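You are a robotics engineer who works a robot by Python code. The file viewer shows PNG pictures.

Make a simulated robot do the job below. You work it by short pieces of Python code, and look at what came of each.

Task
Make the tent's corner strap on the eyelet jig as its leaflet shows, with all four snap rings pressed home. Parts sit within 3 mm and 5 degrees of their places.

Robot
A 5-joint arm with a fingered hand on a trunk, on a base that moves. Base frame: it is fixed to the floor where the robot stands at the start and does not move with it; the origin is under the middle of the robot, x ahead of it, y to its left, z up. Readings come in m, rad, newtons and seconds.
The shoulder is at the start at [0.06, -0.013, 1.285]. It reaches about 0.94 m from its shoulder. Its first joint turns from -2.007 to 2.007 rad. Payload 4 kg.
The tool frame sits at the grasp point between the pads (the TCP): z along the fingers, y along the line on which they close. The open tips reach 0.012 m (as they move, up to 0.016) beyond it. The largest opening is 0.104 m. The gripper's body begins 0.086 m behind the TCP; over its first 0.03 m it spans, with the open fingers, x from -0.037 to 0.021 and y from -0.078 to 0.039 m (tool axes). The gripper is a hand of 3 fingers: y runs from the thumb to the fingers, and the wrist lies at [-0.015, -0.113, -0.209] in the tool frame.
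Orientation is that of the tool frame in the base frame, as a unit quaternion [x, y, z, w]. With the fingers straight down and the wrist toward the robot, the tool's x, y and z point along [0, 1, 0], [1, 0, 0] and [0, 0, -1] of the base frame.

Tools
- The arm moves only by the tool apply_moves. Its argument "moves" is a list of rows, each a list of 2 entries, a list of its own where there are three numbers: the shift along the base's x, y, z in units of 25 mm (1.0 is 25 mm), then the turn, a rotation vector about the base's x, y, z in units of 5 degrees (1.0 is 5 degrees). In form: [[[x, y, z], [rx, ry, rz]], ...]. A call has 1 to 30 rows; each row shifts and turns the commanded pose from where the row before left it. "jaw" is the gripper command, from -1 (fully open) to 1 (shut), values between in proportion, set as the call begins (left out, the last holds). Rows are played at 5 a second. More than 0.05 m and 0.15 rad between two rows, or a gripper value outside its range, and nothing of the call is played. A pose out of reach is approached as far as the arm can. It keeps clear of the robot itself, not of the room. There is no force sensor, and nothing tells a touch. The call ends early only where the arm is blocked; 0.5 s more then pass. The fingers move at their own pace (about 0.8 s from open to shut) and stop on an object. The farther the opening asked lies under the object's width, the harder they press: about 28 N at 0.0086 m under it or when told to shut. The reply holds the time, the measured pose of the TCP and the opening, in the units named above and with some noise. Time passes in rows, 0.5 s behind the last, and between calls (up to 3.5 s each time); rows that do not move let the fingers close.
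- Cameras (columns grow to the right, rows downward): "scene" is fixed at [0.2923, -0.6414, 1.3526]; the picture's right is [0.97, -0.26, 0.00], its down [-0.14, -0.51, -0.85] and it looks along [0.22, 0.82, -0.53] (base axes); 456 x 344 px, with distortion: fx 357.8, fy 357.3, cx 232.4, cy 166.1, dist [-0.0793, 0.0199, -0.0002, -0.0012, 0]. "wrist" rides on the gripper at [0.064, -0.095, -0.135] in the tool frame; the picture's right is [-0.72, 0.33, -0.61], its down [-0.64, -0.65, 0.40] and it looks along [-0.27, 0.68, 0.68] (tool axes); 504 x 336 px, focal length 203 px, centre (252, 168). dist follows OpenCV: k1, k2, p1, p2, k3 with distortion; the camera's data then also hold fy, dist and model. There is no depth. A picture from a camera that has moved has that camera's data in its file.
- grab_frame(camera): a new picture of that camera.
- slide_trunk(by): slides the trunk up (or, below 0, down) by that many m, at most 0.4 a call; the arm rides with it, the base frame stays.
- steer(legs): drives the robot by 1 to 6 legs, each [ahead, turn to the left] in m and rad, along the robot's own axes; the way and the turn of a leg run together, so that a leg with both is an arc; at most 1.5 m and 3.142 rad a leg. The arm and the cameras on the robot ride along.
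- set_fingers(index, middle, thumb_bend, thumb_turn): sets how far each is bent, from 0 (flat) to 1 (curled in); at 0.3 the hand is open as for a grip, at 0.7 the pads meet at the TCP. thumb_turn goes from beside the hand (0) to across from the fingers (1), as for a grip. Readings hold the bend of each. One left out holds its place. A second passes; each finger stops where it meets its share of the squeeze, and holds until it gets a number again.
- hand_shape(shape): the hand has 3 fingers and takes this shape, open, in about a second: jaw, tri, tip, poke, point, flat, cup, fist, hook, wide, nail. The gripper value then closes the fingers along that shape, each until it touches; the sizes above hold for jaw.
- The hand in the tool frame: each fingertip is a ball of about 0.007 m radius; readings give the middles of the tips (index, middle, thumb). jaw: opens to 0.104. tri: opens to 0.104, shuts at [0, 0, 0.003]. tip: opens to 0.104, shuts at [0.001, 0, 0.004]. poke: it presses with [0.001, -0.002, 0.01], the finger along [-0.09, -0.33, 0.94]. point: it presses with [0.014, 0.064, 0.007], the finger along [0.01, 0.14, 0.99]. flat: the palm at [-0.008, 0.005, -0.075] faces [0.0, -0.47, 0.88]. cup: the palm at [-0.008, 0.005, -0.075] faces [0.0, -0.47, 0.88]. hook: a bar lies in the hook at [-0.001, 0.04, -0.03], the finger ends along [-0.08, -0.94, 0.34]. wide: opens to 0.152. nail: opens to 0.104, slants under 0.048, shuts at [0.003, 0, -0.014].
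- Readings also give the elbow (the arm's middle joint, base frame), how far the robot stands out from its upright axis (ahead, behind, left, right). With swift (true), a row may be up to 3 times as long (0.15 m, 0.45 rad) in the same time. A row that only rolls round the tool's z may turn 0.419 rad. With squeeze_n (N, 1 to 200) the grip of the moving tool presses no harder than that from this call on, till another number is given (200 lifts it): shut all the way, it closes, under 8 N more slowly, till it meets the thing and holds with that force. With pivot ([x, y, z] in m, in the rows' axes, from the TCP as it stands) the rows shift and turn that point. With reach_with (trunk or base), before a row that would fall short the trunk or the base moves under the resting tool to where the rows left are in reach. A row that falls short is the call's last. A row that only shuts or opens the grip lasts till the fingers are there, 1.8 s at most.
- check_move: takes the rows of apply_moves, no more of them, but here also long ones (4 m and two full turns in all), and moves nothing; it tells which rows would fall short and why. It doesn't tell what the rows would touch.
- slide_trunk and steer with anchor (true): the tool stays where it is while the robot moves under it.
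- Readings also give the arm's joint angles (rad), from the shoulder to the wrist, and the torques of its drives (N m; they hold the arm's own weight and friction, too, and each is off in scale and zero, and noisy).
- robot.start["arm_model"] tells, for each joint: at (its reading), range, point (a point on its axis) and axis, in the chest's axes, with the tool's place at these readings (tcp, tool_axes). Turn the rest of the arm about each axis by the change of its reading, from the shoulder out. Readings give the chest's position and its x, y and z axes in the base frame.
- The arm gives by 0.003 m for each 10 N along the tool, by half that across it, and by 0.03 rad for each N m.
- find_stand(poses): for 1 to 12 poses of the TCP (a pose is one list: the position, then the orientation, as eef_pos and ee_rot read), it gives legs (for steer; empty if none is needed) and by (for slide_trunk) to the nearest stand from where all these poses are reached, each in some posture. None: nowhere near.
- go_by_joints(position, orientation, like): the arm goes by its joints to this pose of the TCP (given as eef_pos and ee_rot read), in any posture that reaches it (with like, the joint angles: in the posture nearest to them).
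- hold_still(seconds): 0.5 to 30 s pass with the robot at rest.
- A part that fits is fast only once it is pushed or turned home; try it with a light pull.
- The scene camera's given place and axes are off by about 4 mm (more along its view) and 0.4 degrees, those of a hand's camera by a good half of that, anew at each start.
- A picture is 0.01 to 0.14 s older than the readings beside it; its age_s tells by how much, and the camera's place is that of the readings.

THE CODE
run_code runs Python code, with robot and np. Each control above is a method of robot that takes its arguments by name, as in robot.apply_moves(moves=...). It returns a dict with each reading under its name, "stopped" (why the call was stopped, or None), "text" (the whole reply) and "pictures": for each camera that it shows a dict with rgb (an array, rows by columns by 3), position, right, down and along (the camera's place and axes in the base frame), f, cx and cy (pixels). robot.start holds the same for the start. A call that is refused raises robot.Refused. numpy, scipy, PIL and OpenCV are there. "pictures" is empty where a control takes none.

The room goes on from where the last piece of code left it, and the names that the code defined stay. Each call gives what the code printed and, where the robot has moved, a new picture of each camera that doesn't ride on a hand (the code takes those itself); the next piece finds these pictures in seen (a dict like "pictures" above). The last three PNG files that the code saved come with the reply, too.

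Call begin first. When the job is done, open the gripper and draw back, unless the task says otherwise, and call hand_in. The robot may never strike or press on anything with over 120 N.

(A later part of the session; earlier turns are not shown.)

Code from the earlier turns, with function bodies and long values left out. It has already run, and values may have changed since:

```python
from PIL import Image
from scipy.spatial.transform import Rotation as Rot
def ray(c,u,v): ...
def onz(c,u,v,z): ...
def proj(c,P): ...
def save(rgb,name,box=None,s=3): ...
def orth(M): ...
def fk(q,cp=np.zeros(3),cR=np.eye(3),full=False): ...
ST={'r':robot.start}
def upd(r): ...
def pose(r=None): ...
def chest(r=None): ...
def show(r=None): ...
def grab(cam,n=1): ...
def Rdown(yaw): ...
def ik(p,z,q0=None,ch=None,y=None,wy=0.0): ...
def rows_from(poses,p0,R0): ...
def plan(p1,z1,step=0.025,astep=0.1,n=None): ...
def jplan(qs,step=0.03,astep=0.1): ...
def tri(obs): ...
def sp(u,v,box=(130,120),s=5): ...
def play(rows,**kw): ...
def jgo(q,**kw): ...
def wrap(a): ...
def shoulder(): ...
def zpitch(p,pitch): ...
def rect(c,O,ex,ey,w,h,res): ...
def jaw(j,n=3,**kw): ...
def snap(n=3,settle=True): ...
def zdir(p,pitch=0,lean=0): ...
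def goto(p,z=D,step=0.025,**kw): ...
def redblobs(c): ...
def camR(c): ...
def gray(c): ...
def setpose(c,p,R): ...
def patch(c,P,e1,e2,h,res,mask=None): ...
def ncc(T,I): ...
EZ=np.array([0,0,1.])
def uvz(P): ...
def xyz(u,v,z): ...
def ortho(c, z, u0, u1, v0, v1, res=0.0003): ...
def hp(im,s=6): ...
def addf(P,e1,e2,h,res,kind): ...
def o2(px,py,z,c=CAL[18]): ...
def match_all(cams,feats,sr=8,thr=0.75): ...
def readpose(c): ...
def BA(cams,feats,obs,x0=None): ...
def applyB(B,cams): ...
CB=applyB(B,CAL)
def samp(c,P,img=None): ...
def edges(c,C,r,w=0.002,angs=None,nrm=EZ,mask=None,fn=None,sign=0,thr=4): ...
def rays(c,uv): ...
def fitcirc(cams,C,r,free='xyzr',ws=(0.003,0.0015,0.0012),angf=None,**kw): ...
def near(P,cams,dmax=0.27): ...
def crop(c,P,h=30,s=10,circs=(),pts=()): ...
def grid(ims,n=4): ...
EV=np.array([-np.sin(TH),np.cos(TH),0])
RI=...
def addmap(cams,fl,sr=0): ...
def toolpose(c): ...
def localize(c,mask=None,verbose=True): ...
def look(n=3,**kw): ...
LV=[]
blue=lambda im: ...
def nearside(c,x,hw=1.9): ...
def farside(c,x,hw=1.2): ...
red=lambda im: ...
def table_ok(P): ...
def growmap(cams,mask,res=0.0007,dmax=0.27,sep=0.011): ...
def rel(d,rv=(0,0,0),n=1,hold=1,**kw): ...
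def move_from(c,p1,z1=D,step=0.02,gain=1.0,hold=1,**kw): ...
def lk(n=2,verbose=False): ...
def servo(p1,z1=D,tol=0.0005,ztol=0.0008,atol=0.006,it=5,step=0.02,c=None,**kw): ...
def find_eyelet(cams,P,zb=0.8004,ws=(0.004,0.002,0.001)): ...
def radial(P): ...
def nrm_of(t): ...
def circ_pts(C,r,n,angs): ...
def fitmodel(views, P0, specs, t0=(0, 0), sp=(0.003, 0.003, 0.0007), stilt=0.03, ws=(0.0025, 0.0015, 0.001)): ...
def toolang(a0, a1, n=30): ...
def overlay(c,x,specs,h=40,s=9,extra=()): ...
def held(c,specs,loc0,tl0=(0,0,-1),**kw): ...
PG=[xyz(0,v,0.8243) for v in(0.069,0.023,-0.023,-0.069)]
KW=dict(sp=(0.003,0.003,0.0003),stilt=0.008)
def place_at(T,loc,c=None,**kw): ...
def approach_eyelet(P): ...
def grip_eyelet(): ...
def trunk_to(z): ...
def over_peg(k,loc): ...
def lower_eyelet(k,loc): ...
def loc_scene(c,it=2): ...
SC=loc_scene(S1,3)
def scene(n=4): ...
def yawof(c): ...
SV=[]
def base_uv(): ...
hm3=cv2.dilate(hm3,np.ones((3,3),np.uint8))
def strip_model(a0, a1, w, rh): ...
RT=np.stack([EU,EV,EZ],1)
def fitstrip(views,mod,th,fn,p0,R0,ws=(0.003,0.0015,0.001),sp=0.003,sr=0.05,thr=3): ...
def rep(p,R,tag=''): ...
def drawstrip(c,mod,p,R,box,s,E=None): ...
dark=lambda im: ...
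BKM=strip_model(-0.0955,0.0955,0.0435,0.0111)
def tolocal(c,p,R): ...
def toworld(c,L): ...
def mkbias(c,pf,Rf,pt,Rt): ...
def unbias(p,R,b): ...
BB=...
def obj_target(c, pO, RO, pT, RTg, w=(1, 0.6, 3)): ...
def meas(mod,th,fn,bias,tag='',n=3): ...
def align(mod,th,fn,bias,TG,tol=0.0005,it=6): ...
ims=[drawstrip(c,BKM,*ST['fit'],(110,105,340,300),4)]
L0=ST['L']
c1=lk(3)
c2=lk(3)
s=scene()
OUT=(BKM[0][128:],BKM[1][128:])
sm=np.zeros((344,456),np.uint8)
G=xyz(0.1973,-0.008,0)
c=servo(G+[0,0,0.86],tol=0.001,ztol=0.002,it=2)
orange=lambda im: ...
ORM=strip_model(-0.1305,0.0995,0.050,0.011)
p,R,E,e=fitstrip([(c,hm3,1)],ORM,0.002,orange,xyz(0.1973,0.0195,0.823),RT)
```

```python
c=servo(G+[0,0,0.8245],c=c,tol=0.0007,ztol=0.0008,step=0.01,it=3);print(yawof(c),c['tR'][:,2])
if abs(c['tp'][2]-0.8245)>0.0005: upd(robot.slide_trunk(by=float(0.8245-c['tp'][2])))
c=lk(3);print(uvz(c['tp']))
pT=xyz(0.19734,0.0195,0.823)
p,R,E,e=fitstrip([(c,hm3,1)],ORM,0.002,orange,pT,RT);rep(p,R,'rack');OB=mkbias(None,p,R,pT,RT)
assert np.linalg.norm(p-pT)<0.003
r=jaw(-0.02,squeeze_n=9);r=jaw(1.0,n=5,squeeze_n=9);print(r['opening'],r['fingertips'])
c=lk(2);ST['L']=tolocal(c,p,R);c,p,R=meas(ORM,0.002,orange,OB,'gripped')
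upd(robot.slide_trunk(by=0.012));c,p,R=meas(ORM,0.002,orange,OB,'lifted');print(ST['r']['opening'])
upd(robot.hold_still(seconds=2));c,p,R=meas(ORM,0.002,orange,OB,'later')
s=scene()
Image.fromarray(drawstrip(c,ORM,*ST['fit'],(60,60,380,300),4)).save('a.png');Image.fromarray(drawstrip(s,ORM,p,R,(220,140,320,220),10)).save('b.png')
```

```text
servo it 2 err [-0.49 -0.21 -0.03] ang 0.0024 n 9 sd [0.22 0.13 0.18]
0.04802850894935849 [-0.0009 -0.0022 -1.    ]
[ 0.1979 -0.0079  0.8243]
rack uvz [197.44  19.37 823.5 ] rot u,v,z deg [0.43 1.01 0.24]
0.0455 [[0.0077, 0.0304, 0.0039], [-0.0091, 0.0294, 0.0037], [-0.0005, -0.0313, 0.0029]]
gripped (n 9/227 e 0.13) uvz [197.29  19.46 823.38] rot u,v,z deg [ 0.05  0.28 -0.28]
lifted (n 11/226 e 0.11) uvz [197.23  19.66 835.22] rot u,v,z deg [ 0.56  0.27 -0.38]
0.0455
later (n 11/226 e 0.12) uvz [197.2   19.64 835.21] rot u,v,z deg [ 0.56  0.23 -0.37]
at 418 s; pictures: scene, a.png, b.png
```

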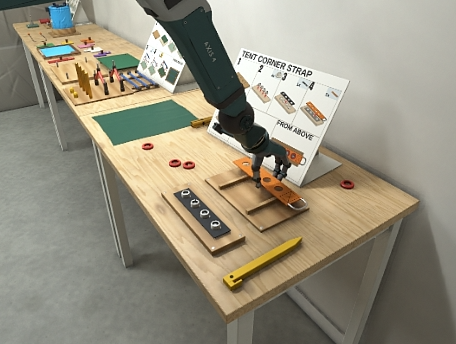

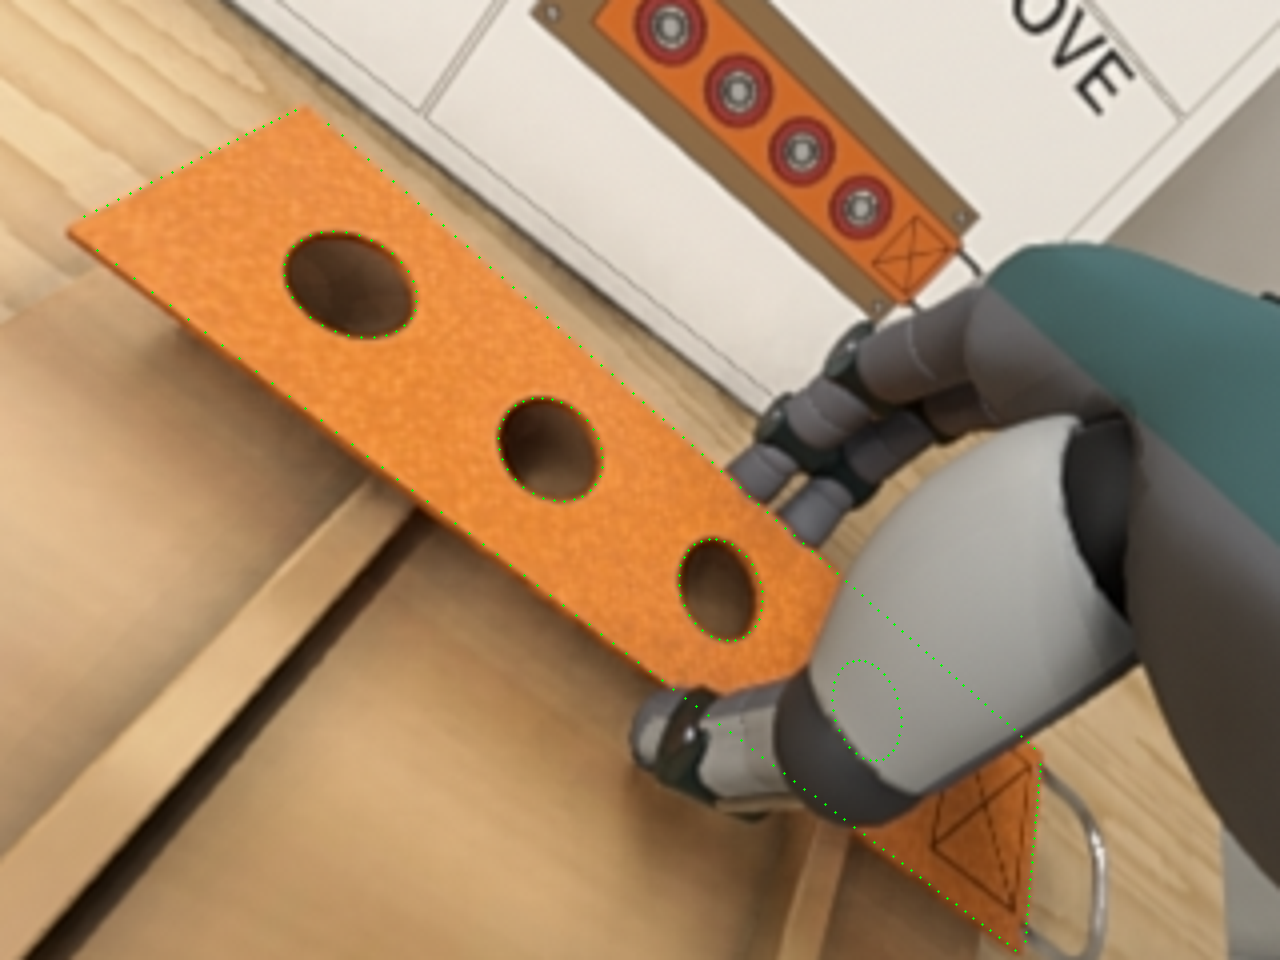

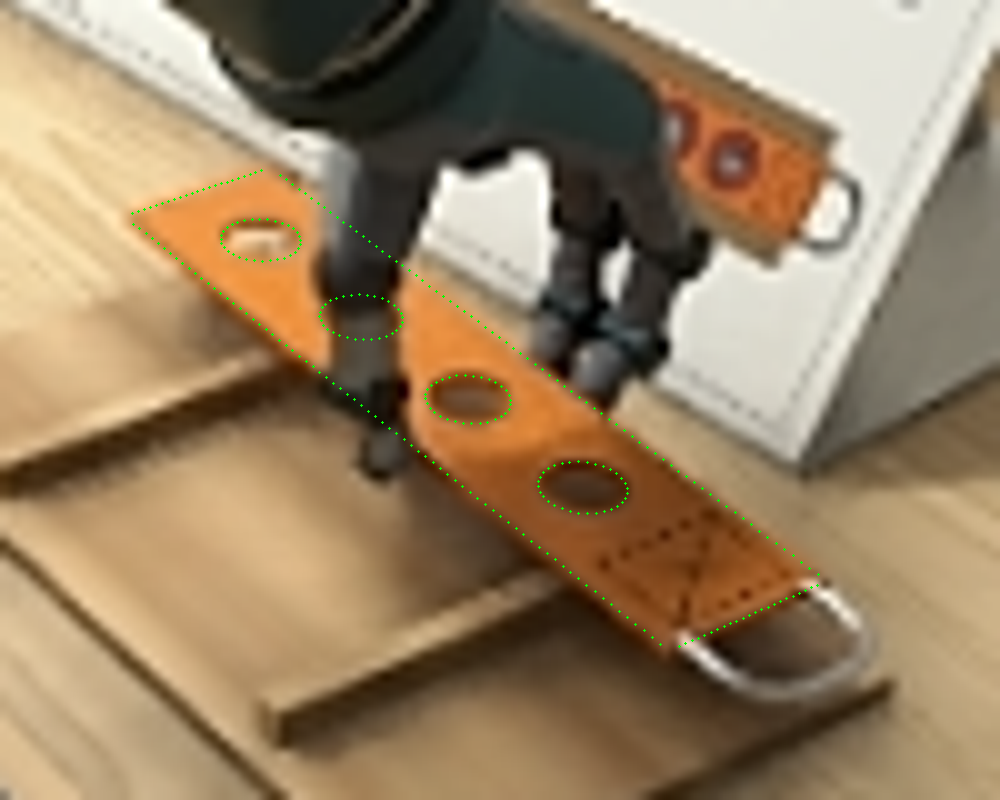

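```python
upd(robot.slide_trunk(by=0.03))
goto(xyz(0,-0.0275,0.866),step=0.015)
c,p,R=meas(ORM,0.002,orange,OB,'over jig')
def yaw_err(R): return (RT.T@Rot.from_matrix(R@RT.T).as_rotvec())[2]
b=base_uv();rad=np.linalg.norm((c['tp']-shoulder())[:2])
lean=c['tR'][:,2]@EV
dv=yaw_err(R)*rad;dh=np.arcsin(np.sin(b[2])+dv/0.06)-b[2];print(b,lean,dv,dh)
upd(robot.steer(legs=[[0,float(dh)]],anchor=True));print(base_uv())
c,p,R=meas(ORM,0.002,orange,OB,'turned');print(ST['r']['joint angles'])
pt,zt,res=obj_target(c,p,R,xyz(0,-0.0004,0.845),RT);print(uvz(pt),zt,res)
```

```text
over jig (n 35/206 e 0.17) uvz [  2.14  -2.34 862.66] rot u,v,z deg [-0.8  -1.05 -3.49]
[-0.5065 -0.0214 -0.0494] -0.001258456853045698 -0.027250529500002885 -0.4783025177696288
[-0.5072 -0.0133 -0.2004]
turned (n 35/208 e 0.15) uvz [  1.11  -4.04 863.05] rot u,v,z deg [-0.   -1.5  -2.79]
[-0.164, 1.1, 0.0, 2.103, 0.0, -0.71, 0.01]
[ 0.0008 -0.0278  0.8473] [-0.0162 -0.0249 -0.9996] [-1.4333  0.1243 -0.1036]
at 426 s; pictures: scene
```

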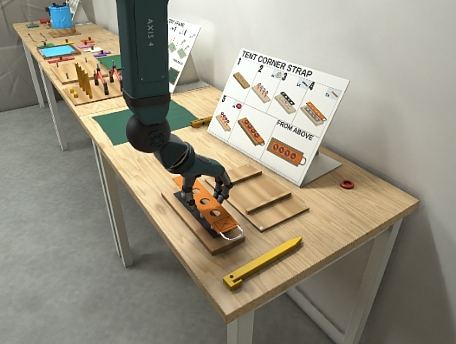

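```python
upd(robot.slide_trunk(by=0.02))
dv=yaw_err(R)*rad;b=base_uv();dh=np.arcsin(np.sin(b[2])+dv/0.06)-b[2];print(dv,dh)
dh=max(dh,-0.36)
r=upd(robot.steer(legs=[[0,float(dh)]]));print(base_uv(),uvz(r['eef_pos']))
goto(xyz(0,-0.0275,0.885),step=0.012);goto(xyz(0,-0.0275,0.866),step=0.012)
c,p,R=meas(ORM,0.002,orange,OB,'turned');print(ST['r']['joint angles'],c['tR'][:,2]@EV,yawof(c))
pt,zt,res=obj_target(c,p,R,xyz(0,-0.0004,0.845),RT);print(uvz(pt),zt,res)
```

```text
-0.021775695759006085 -0.39601336407210275
[-0.509  -0.0222 -0.5544] [-0.0356 -0.2074  0.8851]
turned (n 39/209 e 0.15) uvz [ -0.54   0.67 864.9 ] rot u,v,z deg [ 0.6  -0.55  0.13]
[-0.572, 1.152, 0.0, 2.04, 0.0, -0.695, 0.002] 0.002463973174221638 0.8535000218742844
[ 0.0006 -0.0285  0.8462] [-0.0115 -0.0021 -0.9999] [0.5592 0.0293 0.0417]
at 433 s; pictures: scene
```

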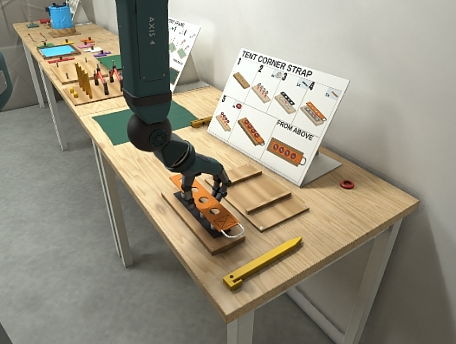

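```python
upd(robot.slide_trunk(by=float(0.8365-p[2])))
TG=xyz(0,-0.0004,0.8365)
for i in range(5):
    c,p,R=meas(ORM,0.002,orange,OB,'align',2)
    e=[uvz(p+R@[0,y,0])-uvz(TG+RT@[0,y,0]) for y in(0.069,-0.069)];print(np.round(np.array(e)*1000,1).tolist())
    if max(np.hypot(*k[:2]) for k in e)<0.0008 or i==4: break
    d=TG-p;d[2]=0;rel(0.7*d)
ims=[drawstrip(c,ORM,*ST['fit'],(70,80,340,300),3)]
if max(np.hypot(*k[:2]) for k in e)<0.0013:
    L0=ST['L']
    for dz in(-0.004,-0.003):
        upd(robot.slide_trunk(by=dz));c,p,R=meas(ORM,0.002,orange,OB,'down');print(np.round((ST['L'][0]-L0[0])*1000,2),np.round(np.degrees(Rot.from_matrix(ST['L'][1]@L0[1].T).as_rotvec()),2),c['tp'][2])
ims.append(drawstrip(c,ORM,*ST['fit'],(70,80,340,300),3))
Image.fromarray(grid(ims,2)).save('a.png');s=scene();save(s['rgb'],'b.png',(160,170,260,260),10)
```

```text
align (n 31/226 e 0.17) uvz [ -1.07   0.76 836.67] rot u,v,z deg [ 0.69 -0.64  0.42]
[[-1.6, 1.2, 1.0], [-0.6, 1.2, -0.7]]
align (n 31/226 e 0.16) uvz [ -0.08   0.29 836.32] rot u,v,z deg [ 0.69 -0.58  0.46]
[[-0.6, 0.7, 0.6], [0.5, 0.7, -1.0]]
align (n 30/226 e 0.16) uvz [ -0.61  -0.39 836.21] rot u,v,z deg [ 0.62 -0.62  0.41]
[[-1.1, 0.0, 0.5], [-0.1, 0.0, -1.0]]
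align (n 31/226 e 0.16) uvz [ -0.56  -0.31 836.17] rot u,v,z deg [ 0.57 -0.68  0.38]
[[-1.0, 0.1, 0.4], [-0.1, 0.1, -1.0]]
align (n 30/226 e 0.15) uvz [  0.54  -0.62 836.62] rot u,v,z deg [ 0.65 -0.64  0.41]
[[0.0, -0.2, 0.9], [1.0, -0.2, -0.7]]
down (n 27/226 e 0.16) uvz [  0.59  -0.41 832.78] rot u,v,z deg [ 0.68 -0.8   0.45]
[ 0.01 -0.04  0.02] [-0.14 -0.01 -0.03] 0.8338406107073238
down (n 27/227 e 0.16) uvz [  0.94  -0.26 829.62] rot u,v,z deg [ 0.1  -1.22  0.16]
[-0.09  0.37  0.09] [-0.59 -0.59  0.27] 0.8307519607130969
at 441 s; pictures: scene, a.png, b.png
```

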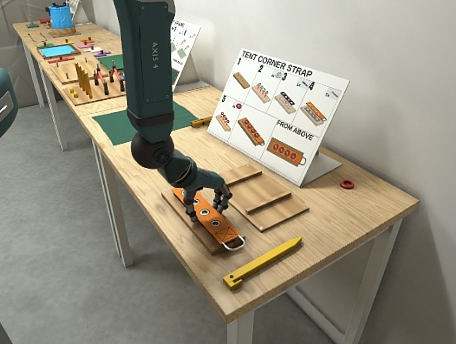

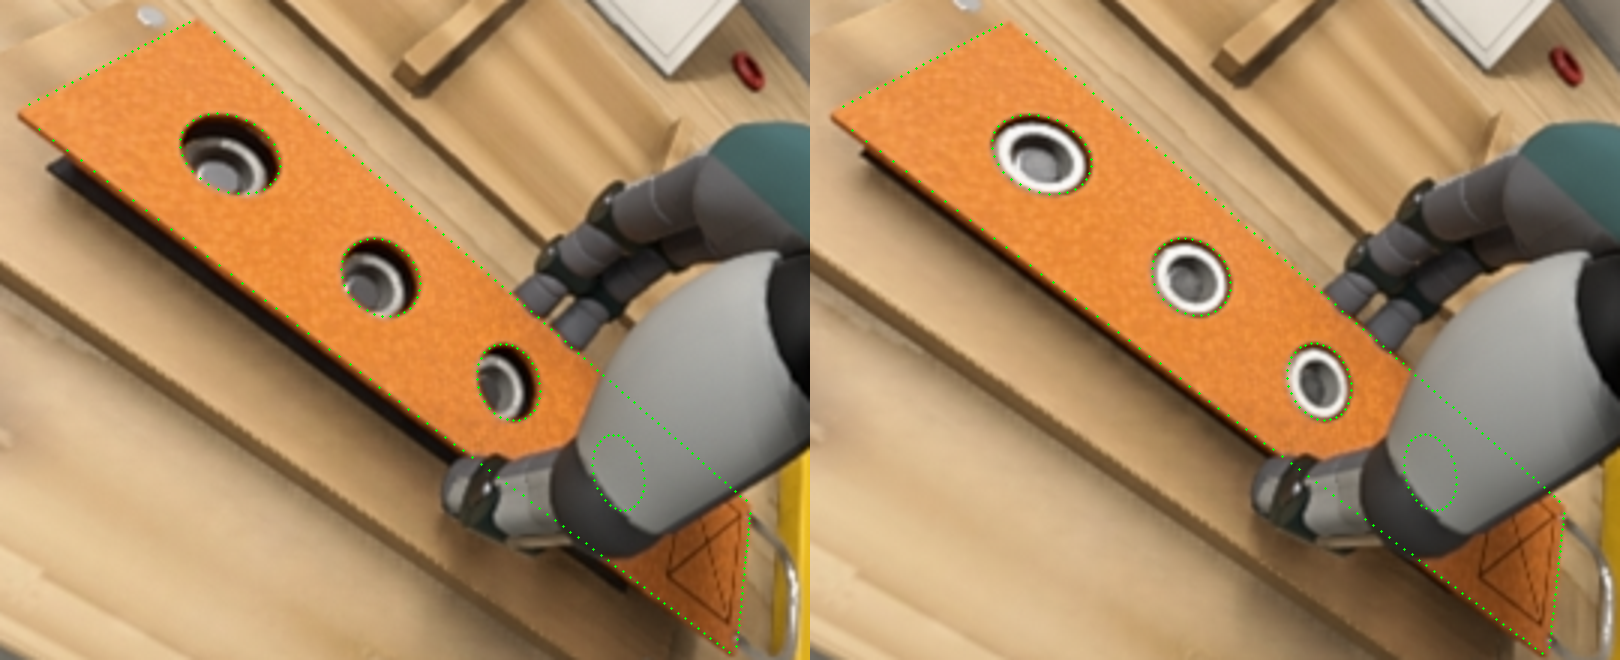

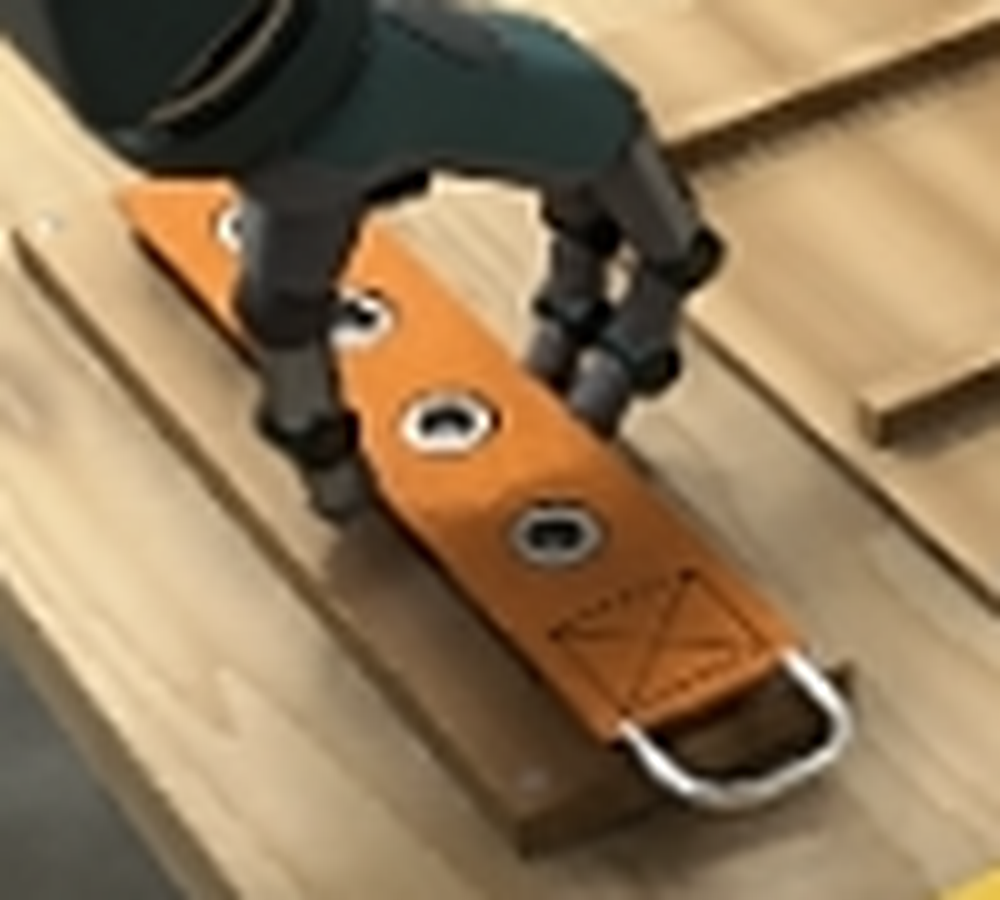

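```python
upd(robot.slide_trunk(by=float(0.8260-c['tp'][2])));c,p,R=meas(ORM,0.002,orange,OB,'down');print(c['tp'][2])
jaw(-0.17,n=4);rel([0,0,0.035],n=3)
c1=lk(3);goto(xyz(0.02,-0.10,0.885));c2=lk(3);goto(xyz(0.03,0.13,0.90));s=scene()
OO=(ORM[0][128:],ORM[1][128:])
p,R,E,e=fitstrip([(c1,hm3,1),(c2,hm3,1),(s,None,0.6)],OO,0.002,orange,xyz(0,0,0.822),RT,ws=(0.002,0.0012,0.001));rep(p,R,'placed');print(e)
p,R,E,e=fitstrip([(SV[3],hm3,1),(SV[4],hm3,1),(SC,None,0.6)],OO,0.002,orange,pT,RT,ws=(0.002,0.0012,0.001));rep(p,R,'same on rack');print(e)
for k in range(4):
    b,s_=fitcirc([c1,c2],PG[k]+[0,0,0.0065],0.0066,free='xy',sign=1,ws=(0.002,0.001),mask=hm3);print('eyelet',uvz(b[:3])*1000,s_)
save(c2['rgb'],'a.png',(0,60,340,300),4);save(s['rgb'],'b.png',(160,170,260,260),10)
```

```text
down (n 26/216 e 0.17) uvz [  0.97  -0.19 825.07] rot u,v,z deg [-0.06 -0.67  0.05]
0.8262703867558363
placed uvz [  1.31   0.38 822.49] rot u,v,z deg [-0.19  1.14  0.36]
0.12390532709900914
same on rack uvz [197.46  20.15 823.19] rot u,v,z deg [-0.23  0.71 -0.14]
0.1638229717794886
eyelet [ -0.2656  67.8124 830.8   ] (68, 0.186)
eyelet [  0.0115  22.1158 830.8   ] (96, 0.315)
eyelet [  0.0213 -23.3785 830.8   ] (96, 0.285)
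eyelet [  0.5568 -69.6948 830.8   ] (48, 0.17)
at 450 s; pictures: scene, a.png, b.png
```

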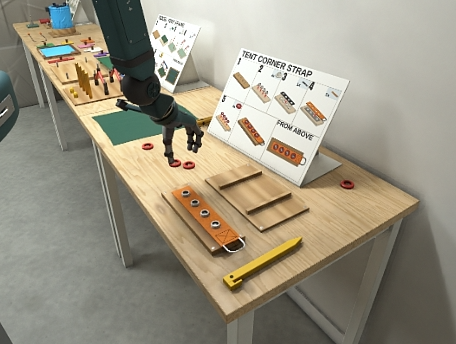

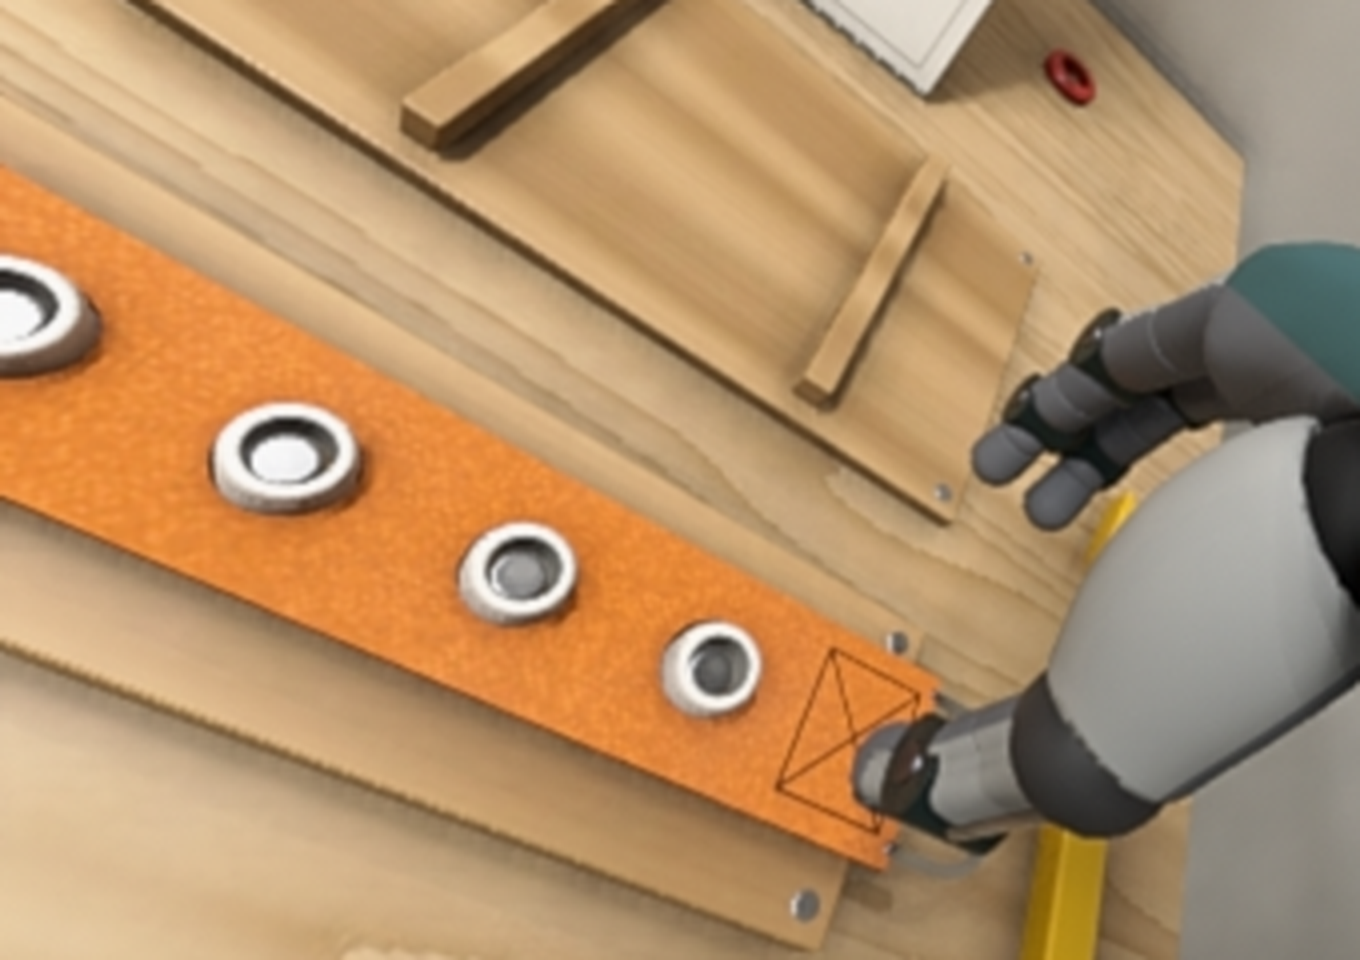

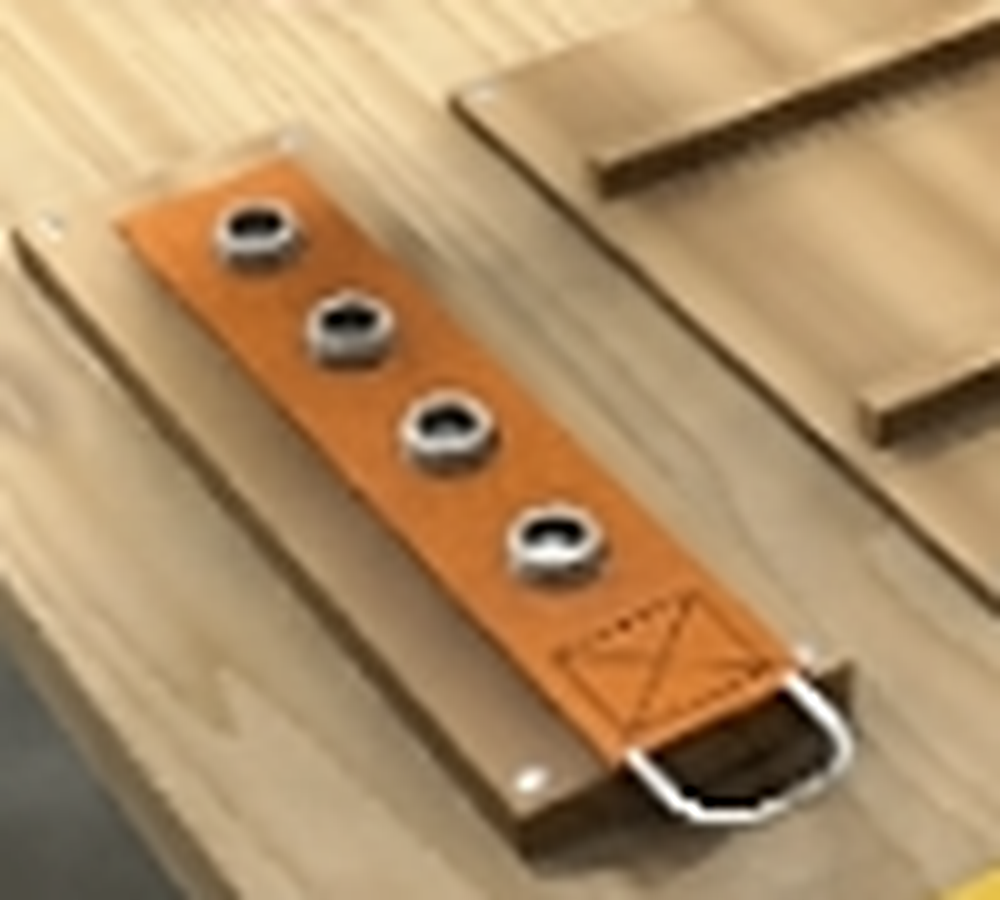

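```python
C0=RI['C'].copy();cs=LV[:5]
lum=lambda im:im[...,0]
xi,s_=fitcirc(cs,[*C0[:2],0.808],0.0103,fn=lum,sign=1,angf=lambda c,x:farside(c,x,1.5),ws=(0.002,0.001,0.001));print('top inner far',xi,s_)
xn,s_=fitcirc(cs,[*C0[:2],0.808],0.0103,fn=lambda im:-im[...,1],sign=1,angf=lambda c,x:nearside(c,x,1.0),ws=(0.002,0.001,0.001),free='xyz');print('top inner near',xn,s_)
xt,s_=fitcirc(cs[1:],[*C0[:2],0.808],0.016,fn=lambda im:im[...,1]+im[...,0],sign=-1,ws=(0.0012,0.001,0.001));print('top outer',xt,s_)
ims=[crop(c,C0,35,9,[(xi[:3],xi[3]),(xt[:3],xt[3]),([*xt[:2],0.8004],0.018,(0,0,255)),([*xt[:2],0.806],0.018,(255,255,0))]) for c in LV+[CB[16],CB[17]]]
Image.fromarray(grid(ims[:6],3)).save('a.png')
goto(xyz(0.0,0.05,0.93))
upd(robot.steer(legs=[[0,float(0.05-base_uv()[2])]]));print(base_uv());show()
```

```text
top inner far [0.2967 0.3923 0.8079 0.0109] (200, 0.076)
top inner near [0.2969 0.3916 0.8082 0.0103] (175, 0.209)
top outer [0.2966 0.3923 0.8081 0.016 ] (188, 0.097)
[-0.5079 -0.0148  0.0526]
t 453.2 p [0.1638 0.2851 0.9295] z [ 0.0024  0.0015 -1.    ] y [0.4255 0.905  0.0024] open 0.0599 q [-0.742, 0.85, 0.0, 2.182, 0.0, -0.538, -0.002] base [-0.0802, -0.1651, 0.386] chz 1.2914
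at 453 s; pictures: scene, a.png
```

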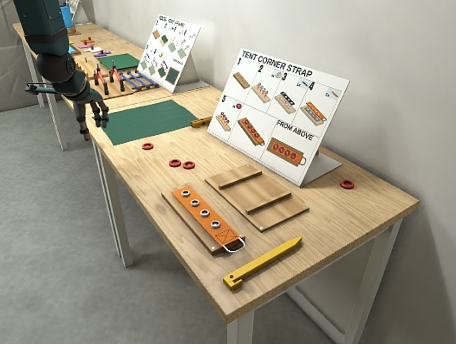

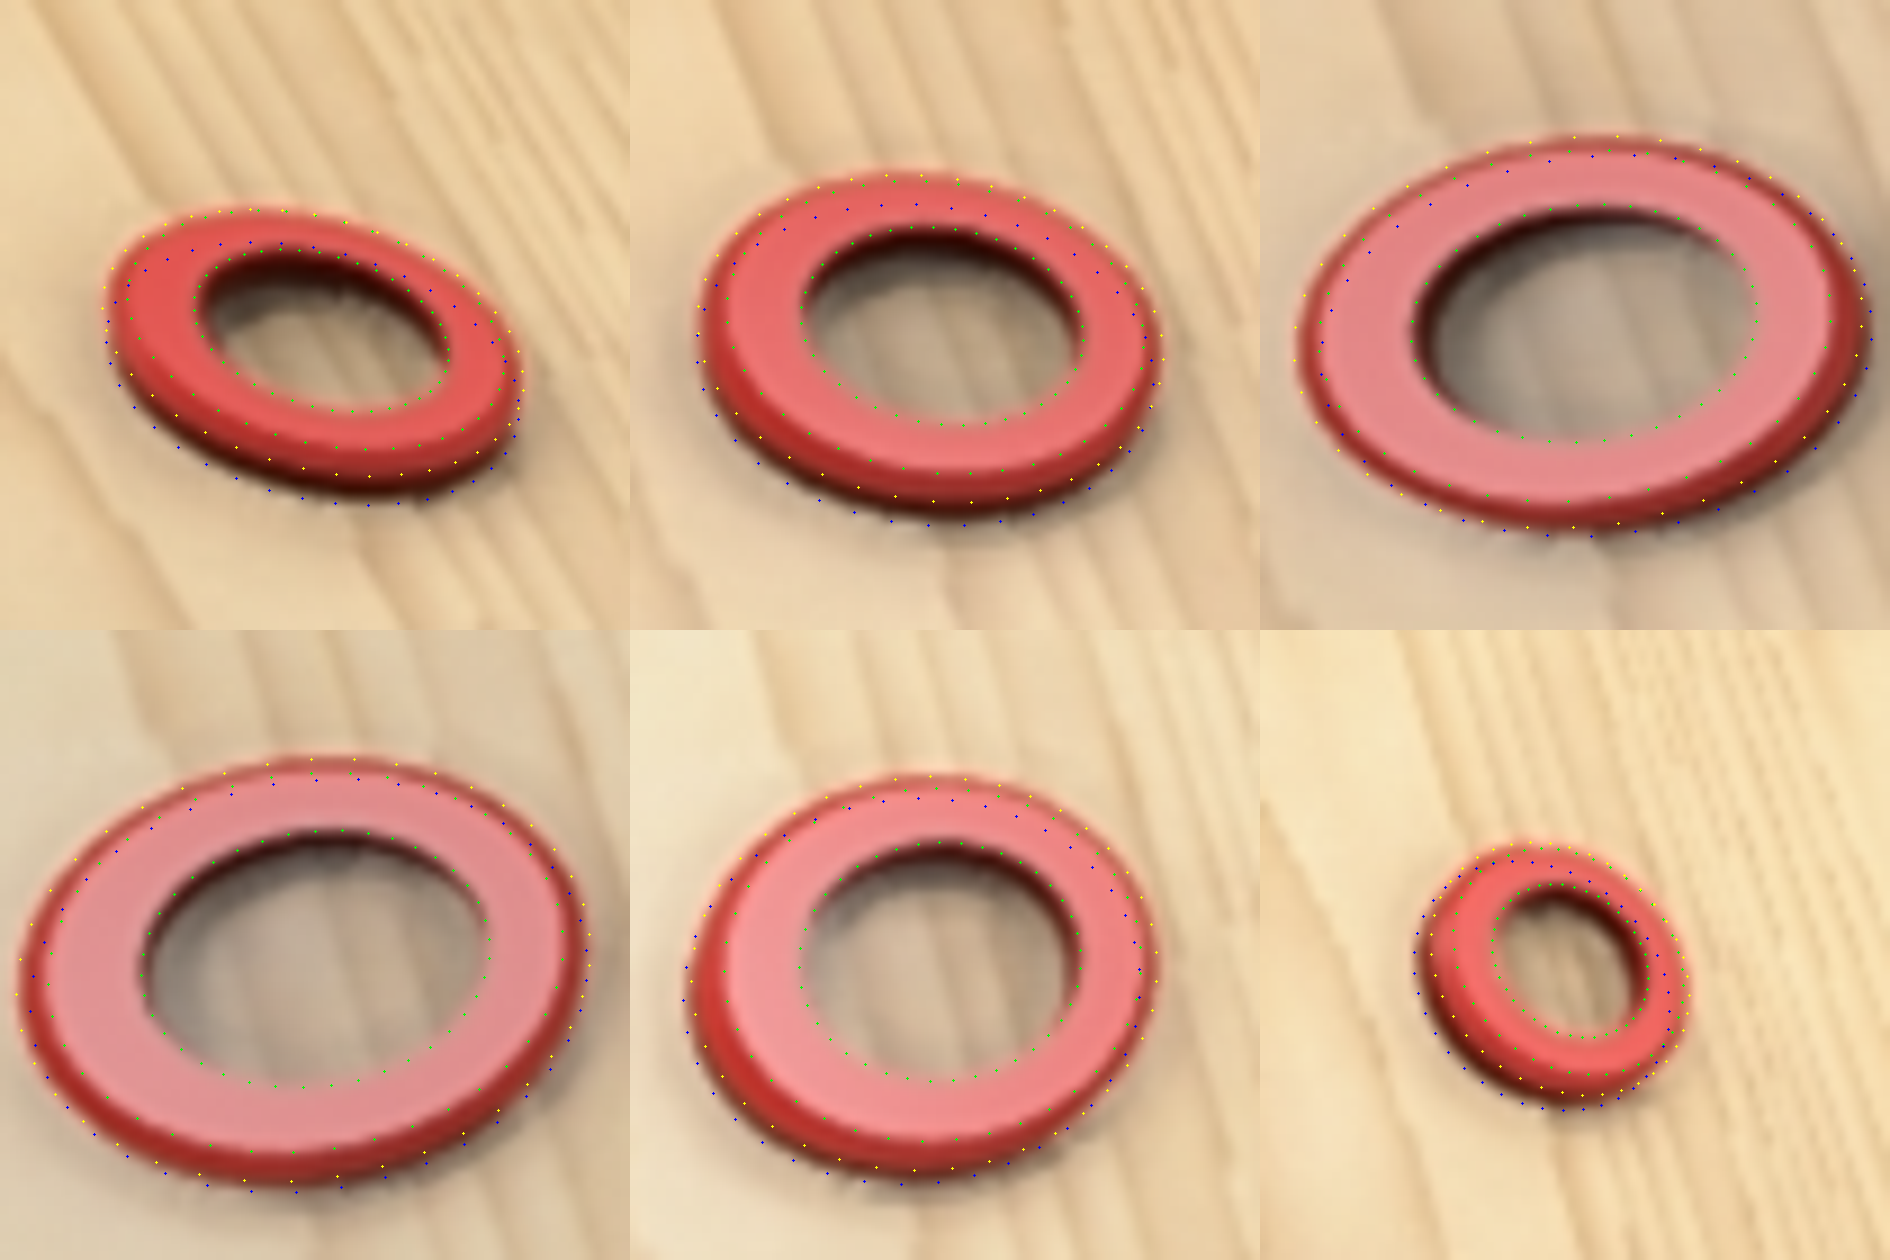

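```python
upd(robot.steer(legs=[[0.125,0]]));print(base_uv());trunk_to(1.33)
jaw(0.03)
redf=lambda im:im[...,0]-2*im[...,1]+im[...,2]
RGS=[(0.0076,0.0109,toolang(55,195,28),dict(fn=lum,sign=1)),(0.0076,0.0104,toolang(-75,15,18),dict(fn=redf,sign=1)),(0.0045,0.018,toolang(-25,45,22),dict(fn=redf,sign=-1))]
RGF=[(0.0076,0.0109,lambda c,x:farside(c,x,1.3),dict(fn=lum,sign=1)),(0.0076,0.0104,lambda c,x:nearside(c,x,1.2),dict(fn=redf,sign=1)),(0.0056,0.018,lambda c,x:farside(c,x,1.6),dict(fn=redf,sign=-1))]
def ZR(p): return zdir(p,0.015)
def approach_ring(P,side=0.045):
    P=np.array([P[0],P[1],0.8004]);d=radial(P);l=np.cross(EZ,d)
    p=P-side*l+[0,0,0.07];goto(p,ZR(p));c=lk(3)
    x,s=fitmodel([c],P,RGF,sp=(0.01,0.01,0.0001),stilt=0.001,ws=(0.004,0.002,0.001));print(' found',np.round((x[:3]-P)*1000,1),s)
    i0=overlay(c,x,RGF,55,7)
    if s[1]>0.3 or min(s[0])<25: save(c['rgb'],'a.png',s=3);raise Exception('ring not found')
    P=x[:3];G=P-0.0006*d;G[2]=0
    c=servo(G+[0,0,0.835],ZR(G),c=c,tol=0.001,ztol=0.002,atol=0.012,it=2)
    c=servo(G+[0,0,0.8145],ZR(G),c=c,step=0.008,tol=0.0007,ztol=0.001,atol=0.012,it=3)
    upd(robot.slide_trunk(by=float(0.8116-c['tp'][2])));c=lk(3)
    x,s=fitmodel([c],P,RGS,sp=(0.003,0.003,0.0001),stilt=0.002);print(' in tool',np.round(c['tR'].T@(x[:3]-c['tp'])*1000,1),s,np.round((x[:3]-P)*1000,1),c['tp'][2],c['tR'][:,2],ST['r']['fingertips'])
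    Image.fromarray(grid([i0,overlay(c,x,RGS,55,7)],2)).save('a.png');return c,x
goto(xyz(0.04,0.22,0.90))
c,x=approach_ring(RI['A'])
```

```text
[-0.3877 -0.0089  0.0546]
 found [-0.2 -0.3  0. ] ([40, 40, 40], 0.14)
 servo it 2 err [-0.82 -0.01  0.1 ] ang 0.0018 n 51 sd [0.04 0.04 0.12]
 servo it 2 err [ 0.31 -0.17 -0.31] ang 0.0036 n 47 sd [0.03 0.04 0.11]
 in tool [-0.6  0.6 11.8] ([28, 18, 22], 0.14) [0.1 0.1 0. ] 0.8121977134014716 [ 0.009   0.0127 -0.9999] [[0.0082, 0.0323, 0.0037], [-0.0087, 0.0323, 0.0032], [-0.0002, -0.0322, 0.0031]]
at 466 s; pictures: scene, a.png
```

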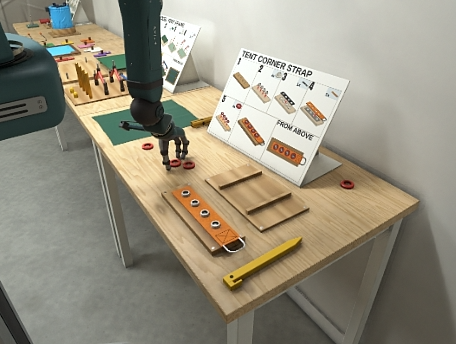

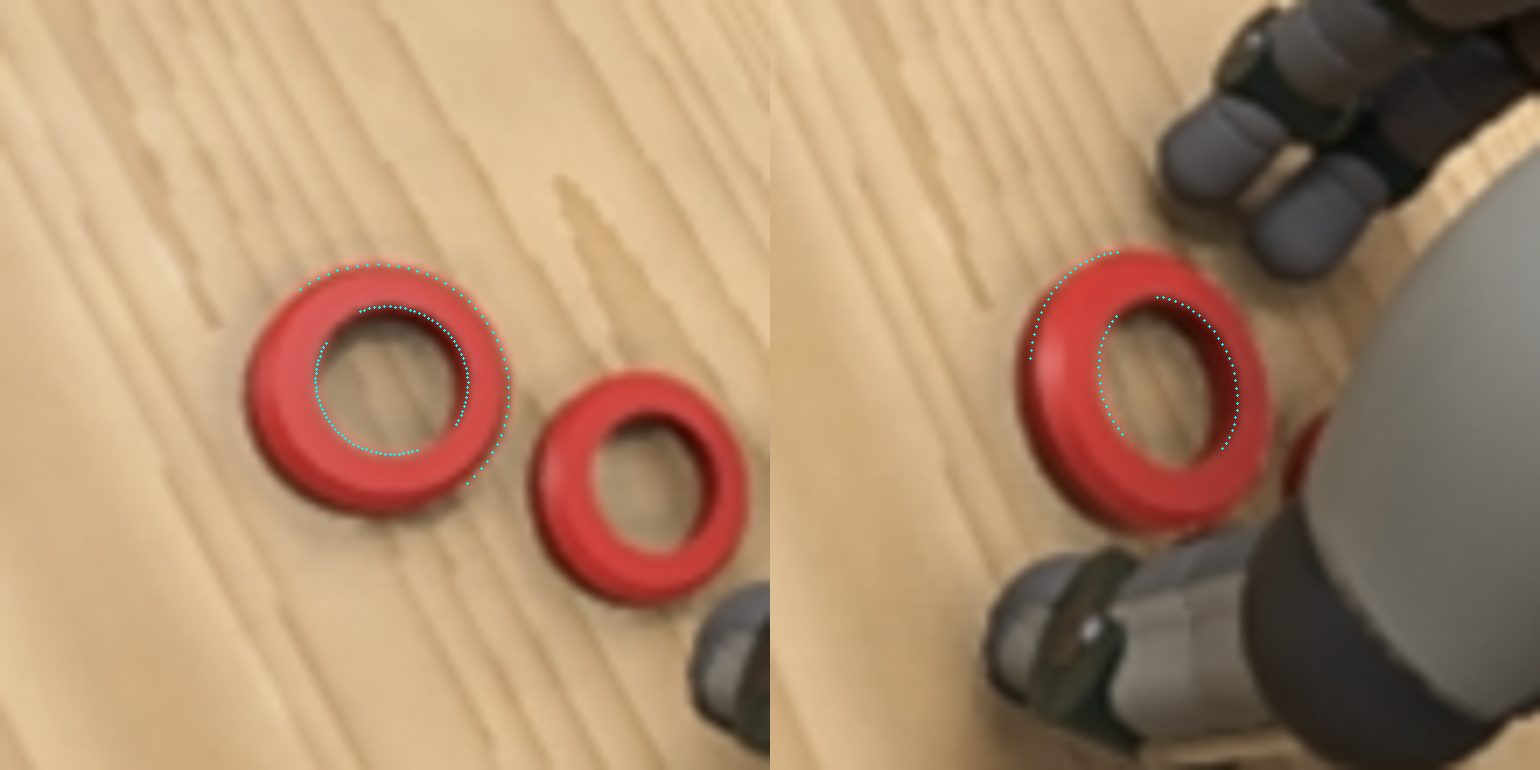

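```python
def grip_ring(c):
    if c['tp'][2]>0.8114: upd(robot.slide_trunk(by=float(0.8110-c['tp'][2])))
    c=lk();print('z',c['tp'][2],ST['r']['joint torques'])
    jaw(0.25,squeeze_n=5);r=jaw(1.0,n=5,squeeze_n=5);c1=lk();loc0=np.array([0,0.0005,c1['tp'][2]-0.8004]);print(r['opening'],r['fingertips'])
    x1,_,_=held(c1,RGS,loc0,**KW)
    upd(robot.slide_trunk(by=0.015));c2=lk();x,loc,nl=held(c2,RGS,loc0,sp=(0.003,0.003,0.0005),stilt=0.05);print('opening',ST['r']['opening'],ST['r']['fingertips'])
    s=scene();Image.fromarray(grid([overlay(c1,x1,RGS,40,7),overlay(c2,x,RGS,40,7),crop(s,c2['tp'],20,14)],3)).save('a.png')
    return loc0,loc,nl
loc0,loc,nl=grip_ring(c)
```

```text
z 0.8119348836235609 [-0.56, -15.16, -0.19, -0.43, -0.02, -0.31, 0.09]
0.0276 [[0.008, 0.0192, 0.004], [-0.0086, 0.0185, 0.0044], [-0.0001, -0.0258, 0.0028]]
 held [-1.6  -2.31 11.9 ] [ 0.011 -0.005 -1.   ] ([28, 18, 22], 0.14)
 held [-2.03 -2.   12.19] [ 0.035 -0.003 -0.999] ([28, 18, 22], 0.12)
opening 0.0276 [[0.008, 0.0192, 0.004], [-0.008, 0.0199, 0.0035], [-0.0001, -0.0258, 0.0028]]
at 472 s; pictures: scene, a.png
```

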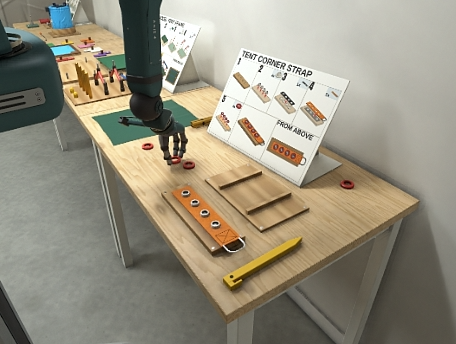

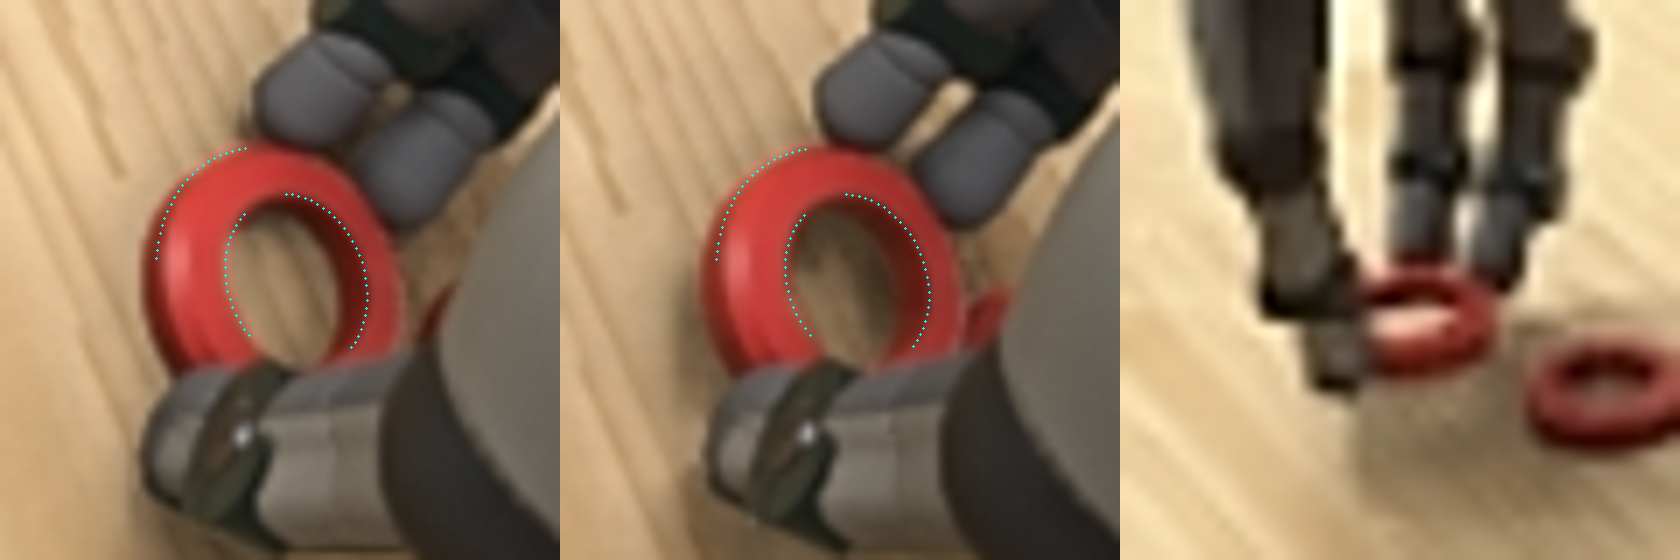

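```python
BR_=[xyz(-0.0002,0.0681,0.8308),xyz(0.0001,0.0223,0.8308),xyz(-0.0002,-0.0234,0.8308),xyz(0.0005,-0.0694,0.8308)]
KR=dict(sp=(0.003,0.003,0.0004),stilt=0.03)
def over_barrel(k,loc,nl):
    T=BR_[k];zl=loc[2]
    p=T+[0,0,0.04];goto(p,ZR(p),step=0.015);c=lk(3);x,loc,nl=held(c,RGS,loc,nl,**KR);loc[2]=zl
    R=fk(ik(T+[0,0,0.015],ZR(T))[0],*chest())[1]
    c=servo(T+[0,0,0.0035]-R@loc,ZR(T),c=c,tol=0.0004,ztol=0.0012,atol=0.02,step=0.01,it=5)
    x,loc,nl=held(c,RGS,loc,nl,**KR);loc[2]=zl;print('rel barrel',np.round((x[:3]-T)*1000,2),'tilt',np.round(np.degrees(x[3:]),1));return c,x,loc,nl
upd(robot.slide_trunk(by=0.045))
c,x,loc,nl=over_barrel(0,loc,nl)
s=scene();Image.fromarray(grid([overlay(c,x,RGS,40,10,extra=[(BR_[0],0.0066)]),crop(s,c['tp'],25,16)],2)).save('a.png')
```

```text
held [-2.29 -1.56 12.12] [ 0.083  0.005 -0.997] ([28, 18, 22], 0.12)
 servo it 5 err [-0.47 -0.23  0.99] ang 0.003 n 78 sd [0.03 0.04 0.11]
 held [-2.08 -1.58 12.18] [ 0.085  0.    -0.996] ([28, 18, 22], 0.15)
rel barrel [0.41 0.42 2.51] tilt [-3.3  3.7]
at 483 s; pictures: scene, a.png
```

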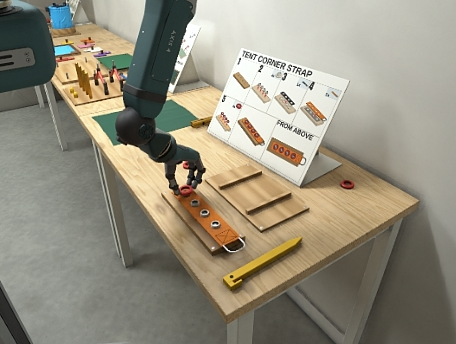

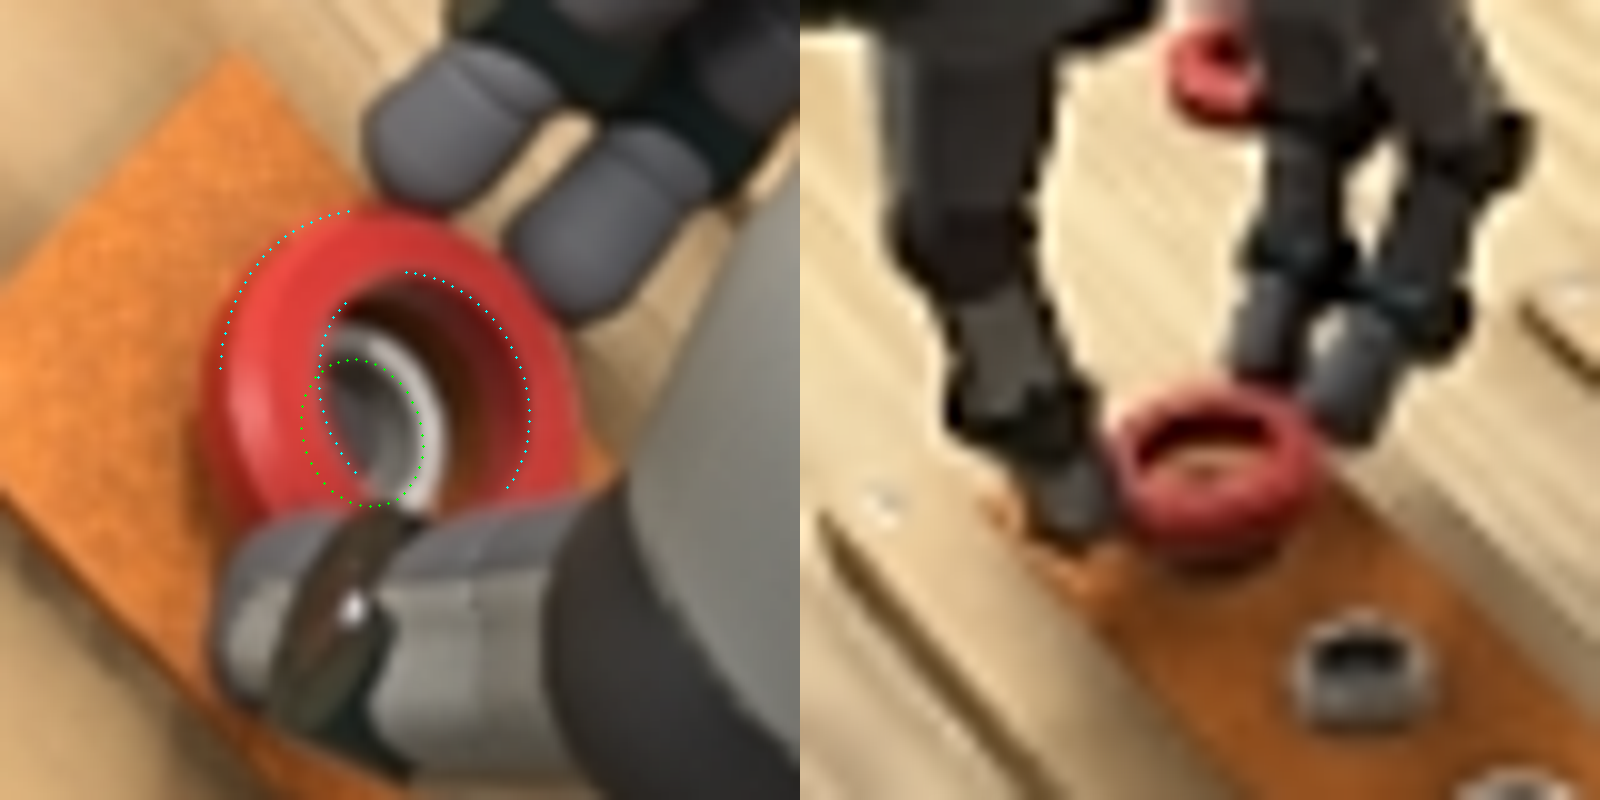

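```python
ims=[]
for dz in(-0.003,-0.002,-0.002):
    upd(robot.slide_trunk(by=dz));c=lk();x,l2,n2=held(c,RGS,loc,nl,sp=(0.003,0.003,0.001),stilt=0.04)
    print('rel',np.round((x[:3]-BR_[0])*1000,2),'tilt',np.round(np.degrees(x[3:]),1),'tool z',round((c['tp'][2]-0.8308)*1000,1),ST['r']['joint torques'],ST['r']['opening']);ims+= [overlay(c,x,RGS,35,8,extra=[(BR_[0],0.0066)]),crop(scene(),BR_[0],20,14)]
Image.fromarray(grid(ims[0::2]+ims[1::2],3)).save('a.png')
```

```text
held [-2.15 -1.44 12.31] [ 0.099 -0.004 -0.995] ([28, 18, 22], 0.14)
rel [-0.05 -0.24 -0.94] tilt [-3.7  4.4] tool z 11.4 [-0.15, -15.08, -0.24, 1.92, -0.02, -0.67, 0.07] 0.0276
 held [-2.1  -1.49 12.28] [ 0.107 -0.018 -0.994] ([28, 18, 22], 0.12)
rel [ 0.01 -0.16 -2.49] tilt [-4.7  4.4] tool z 9.8 [-0.1, -15.1, -0.28, 1.93, -0.02, -0.67, 0.08] 0.0276
 held [-2.14 -1.46 12.38] [ 0.103 -0.038 -0.994] ([28, 18, 22], 0.12)
rel [ 0.09 -0.13 -4.72] tilt [-5.5  3.6] tool z 7.7 [-0.12, -14.86, -0.26, 1.84, -0.02, -0.67, 0.08] 0.0276
at 487 s; pictures: scene, a.png
```

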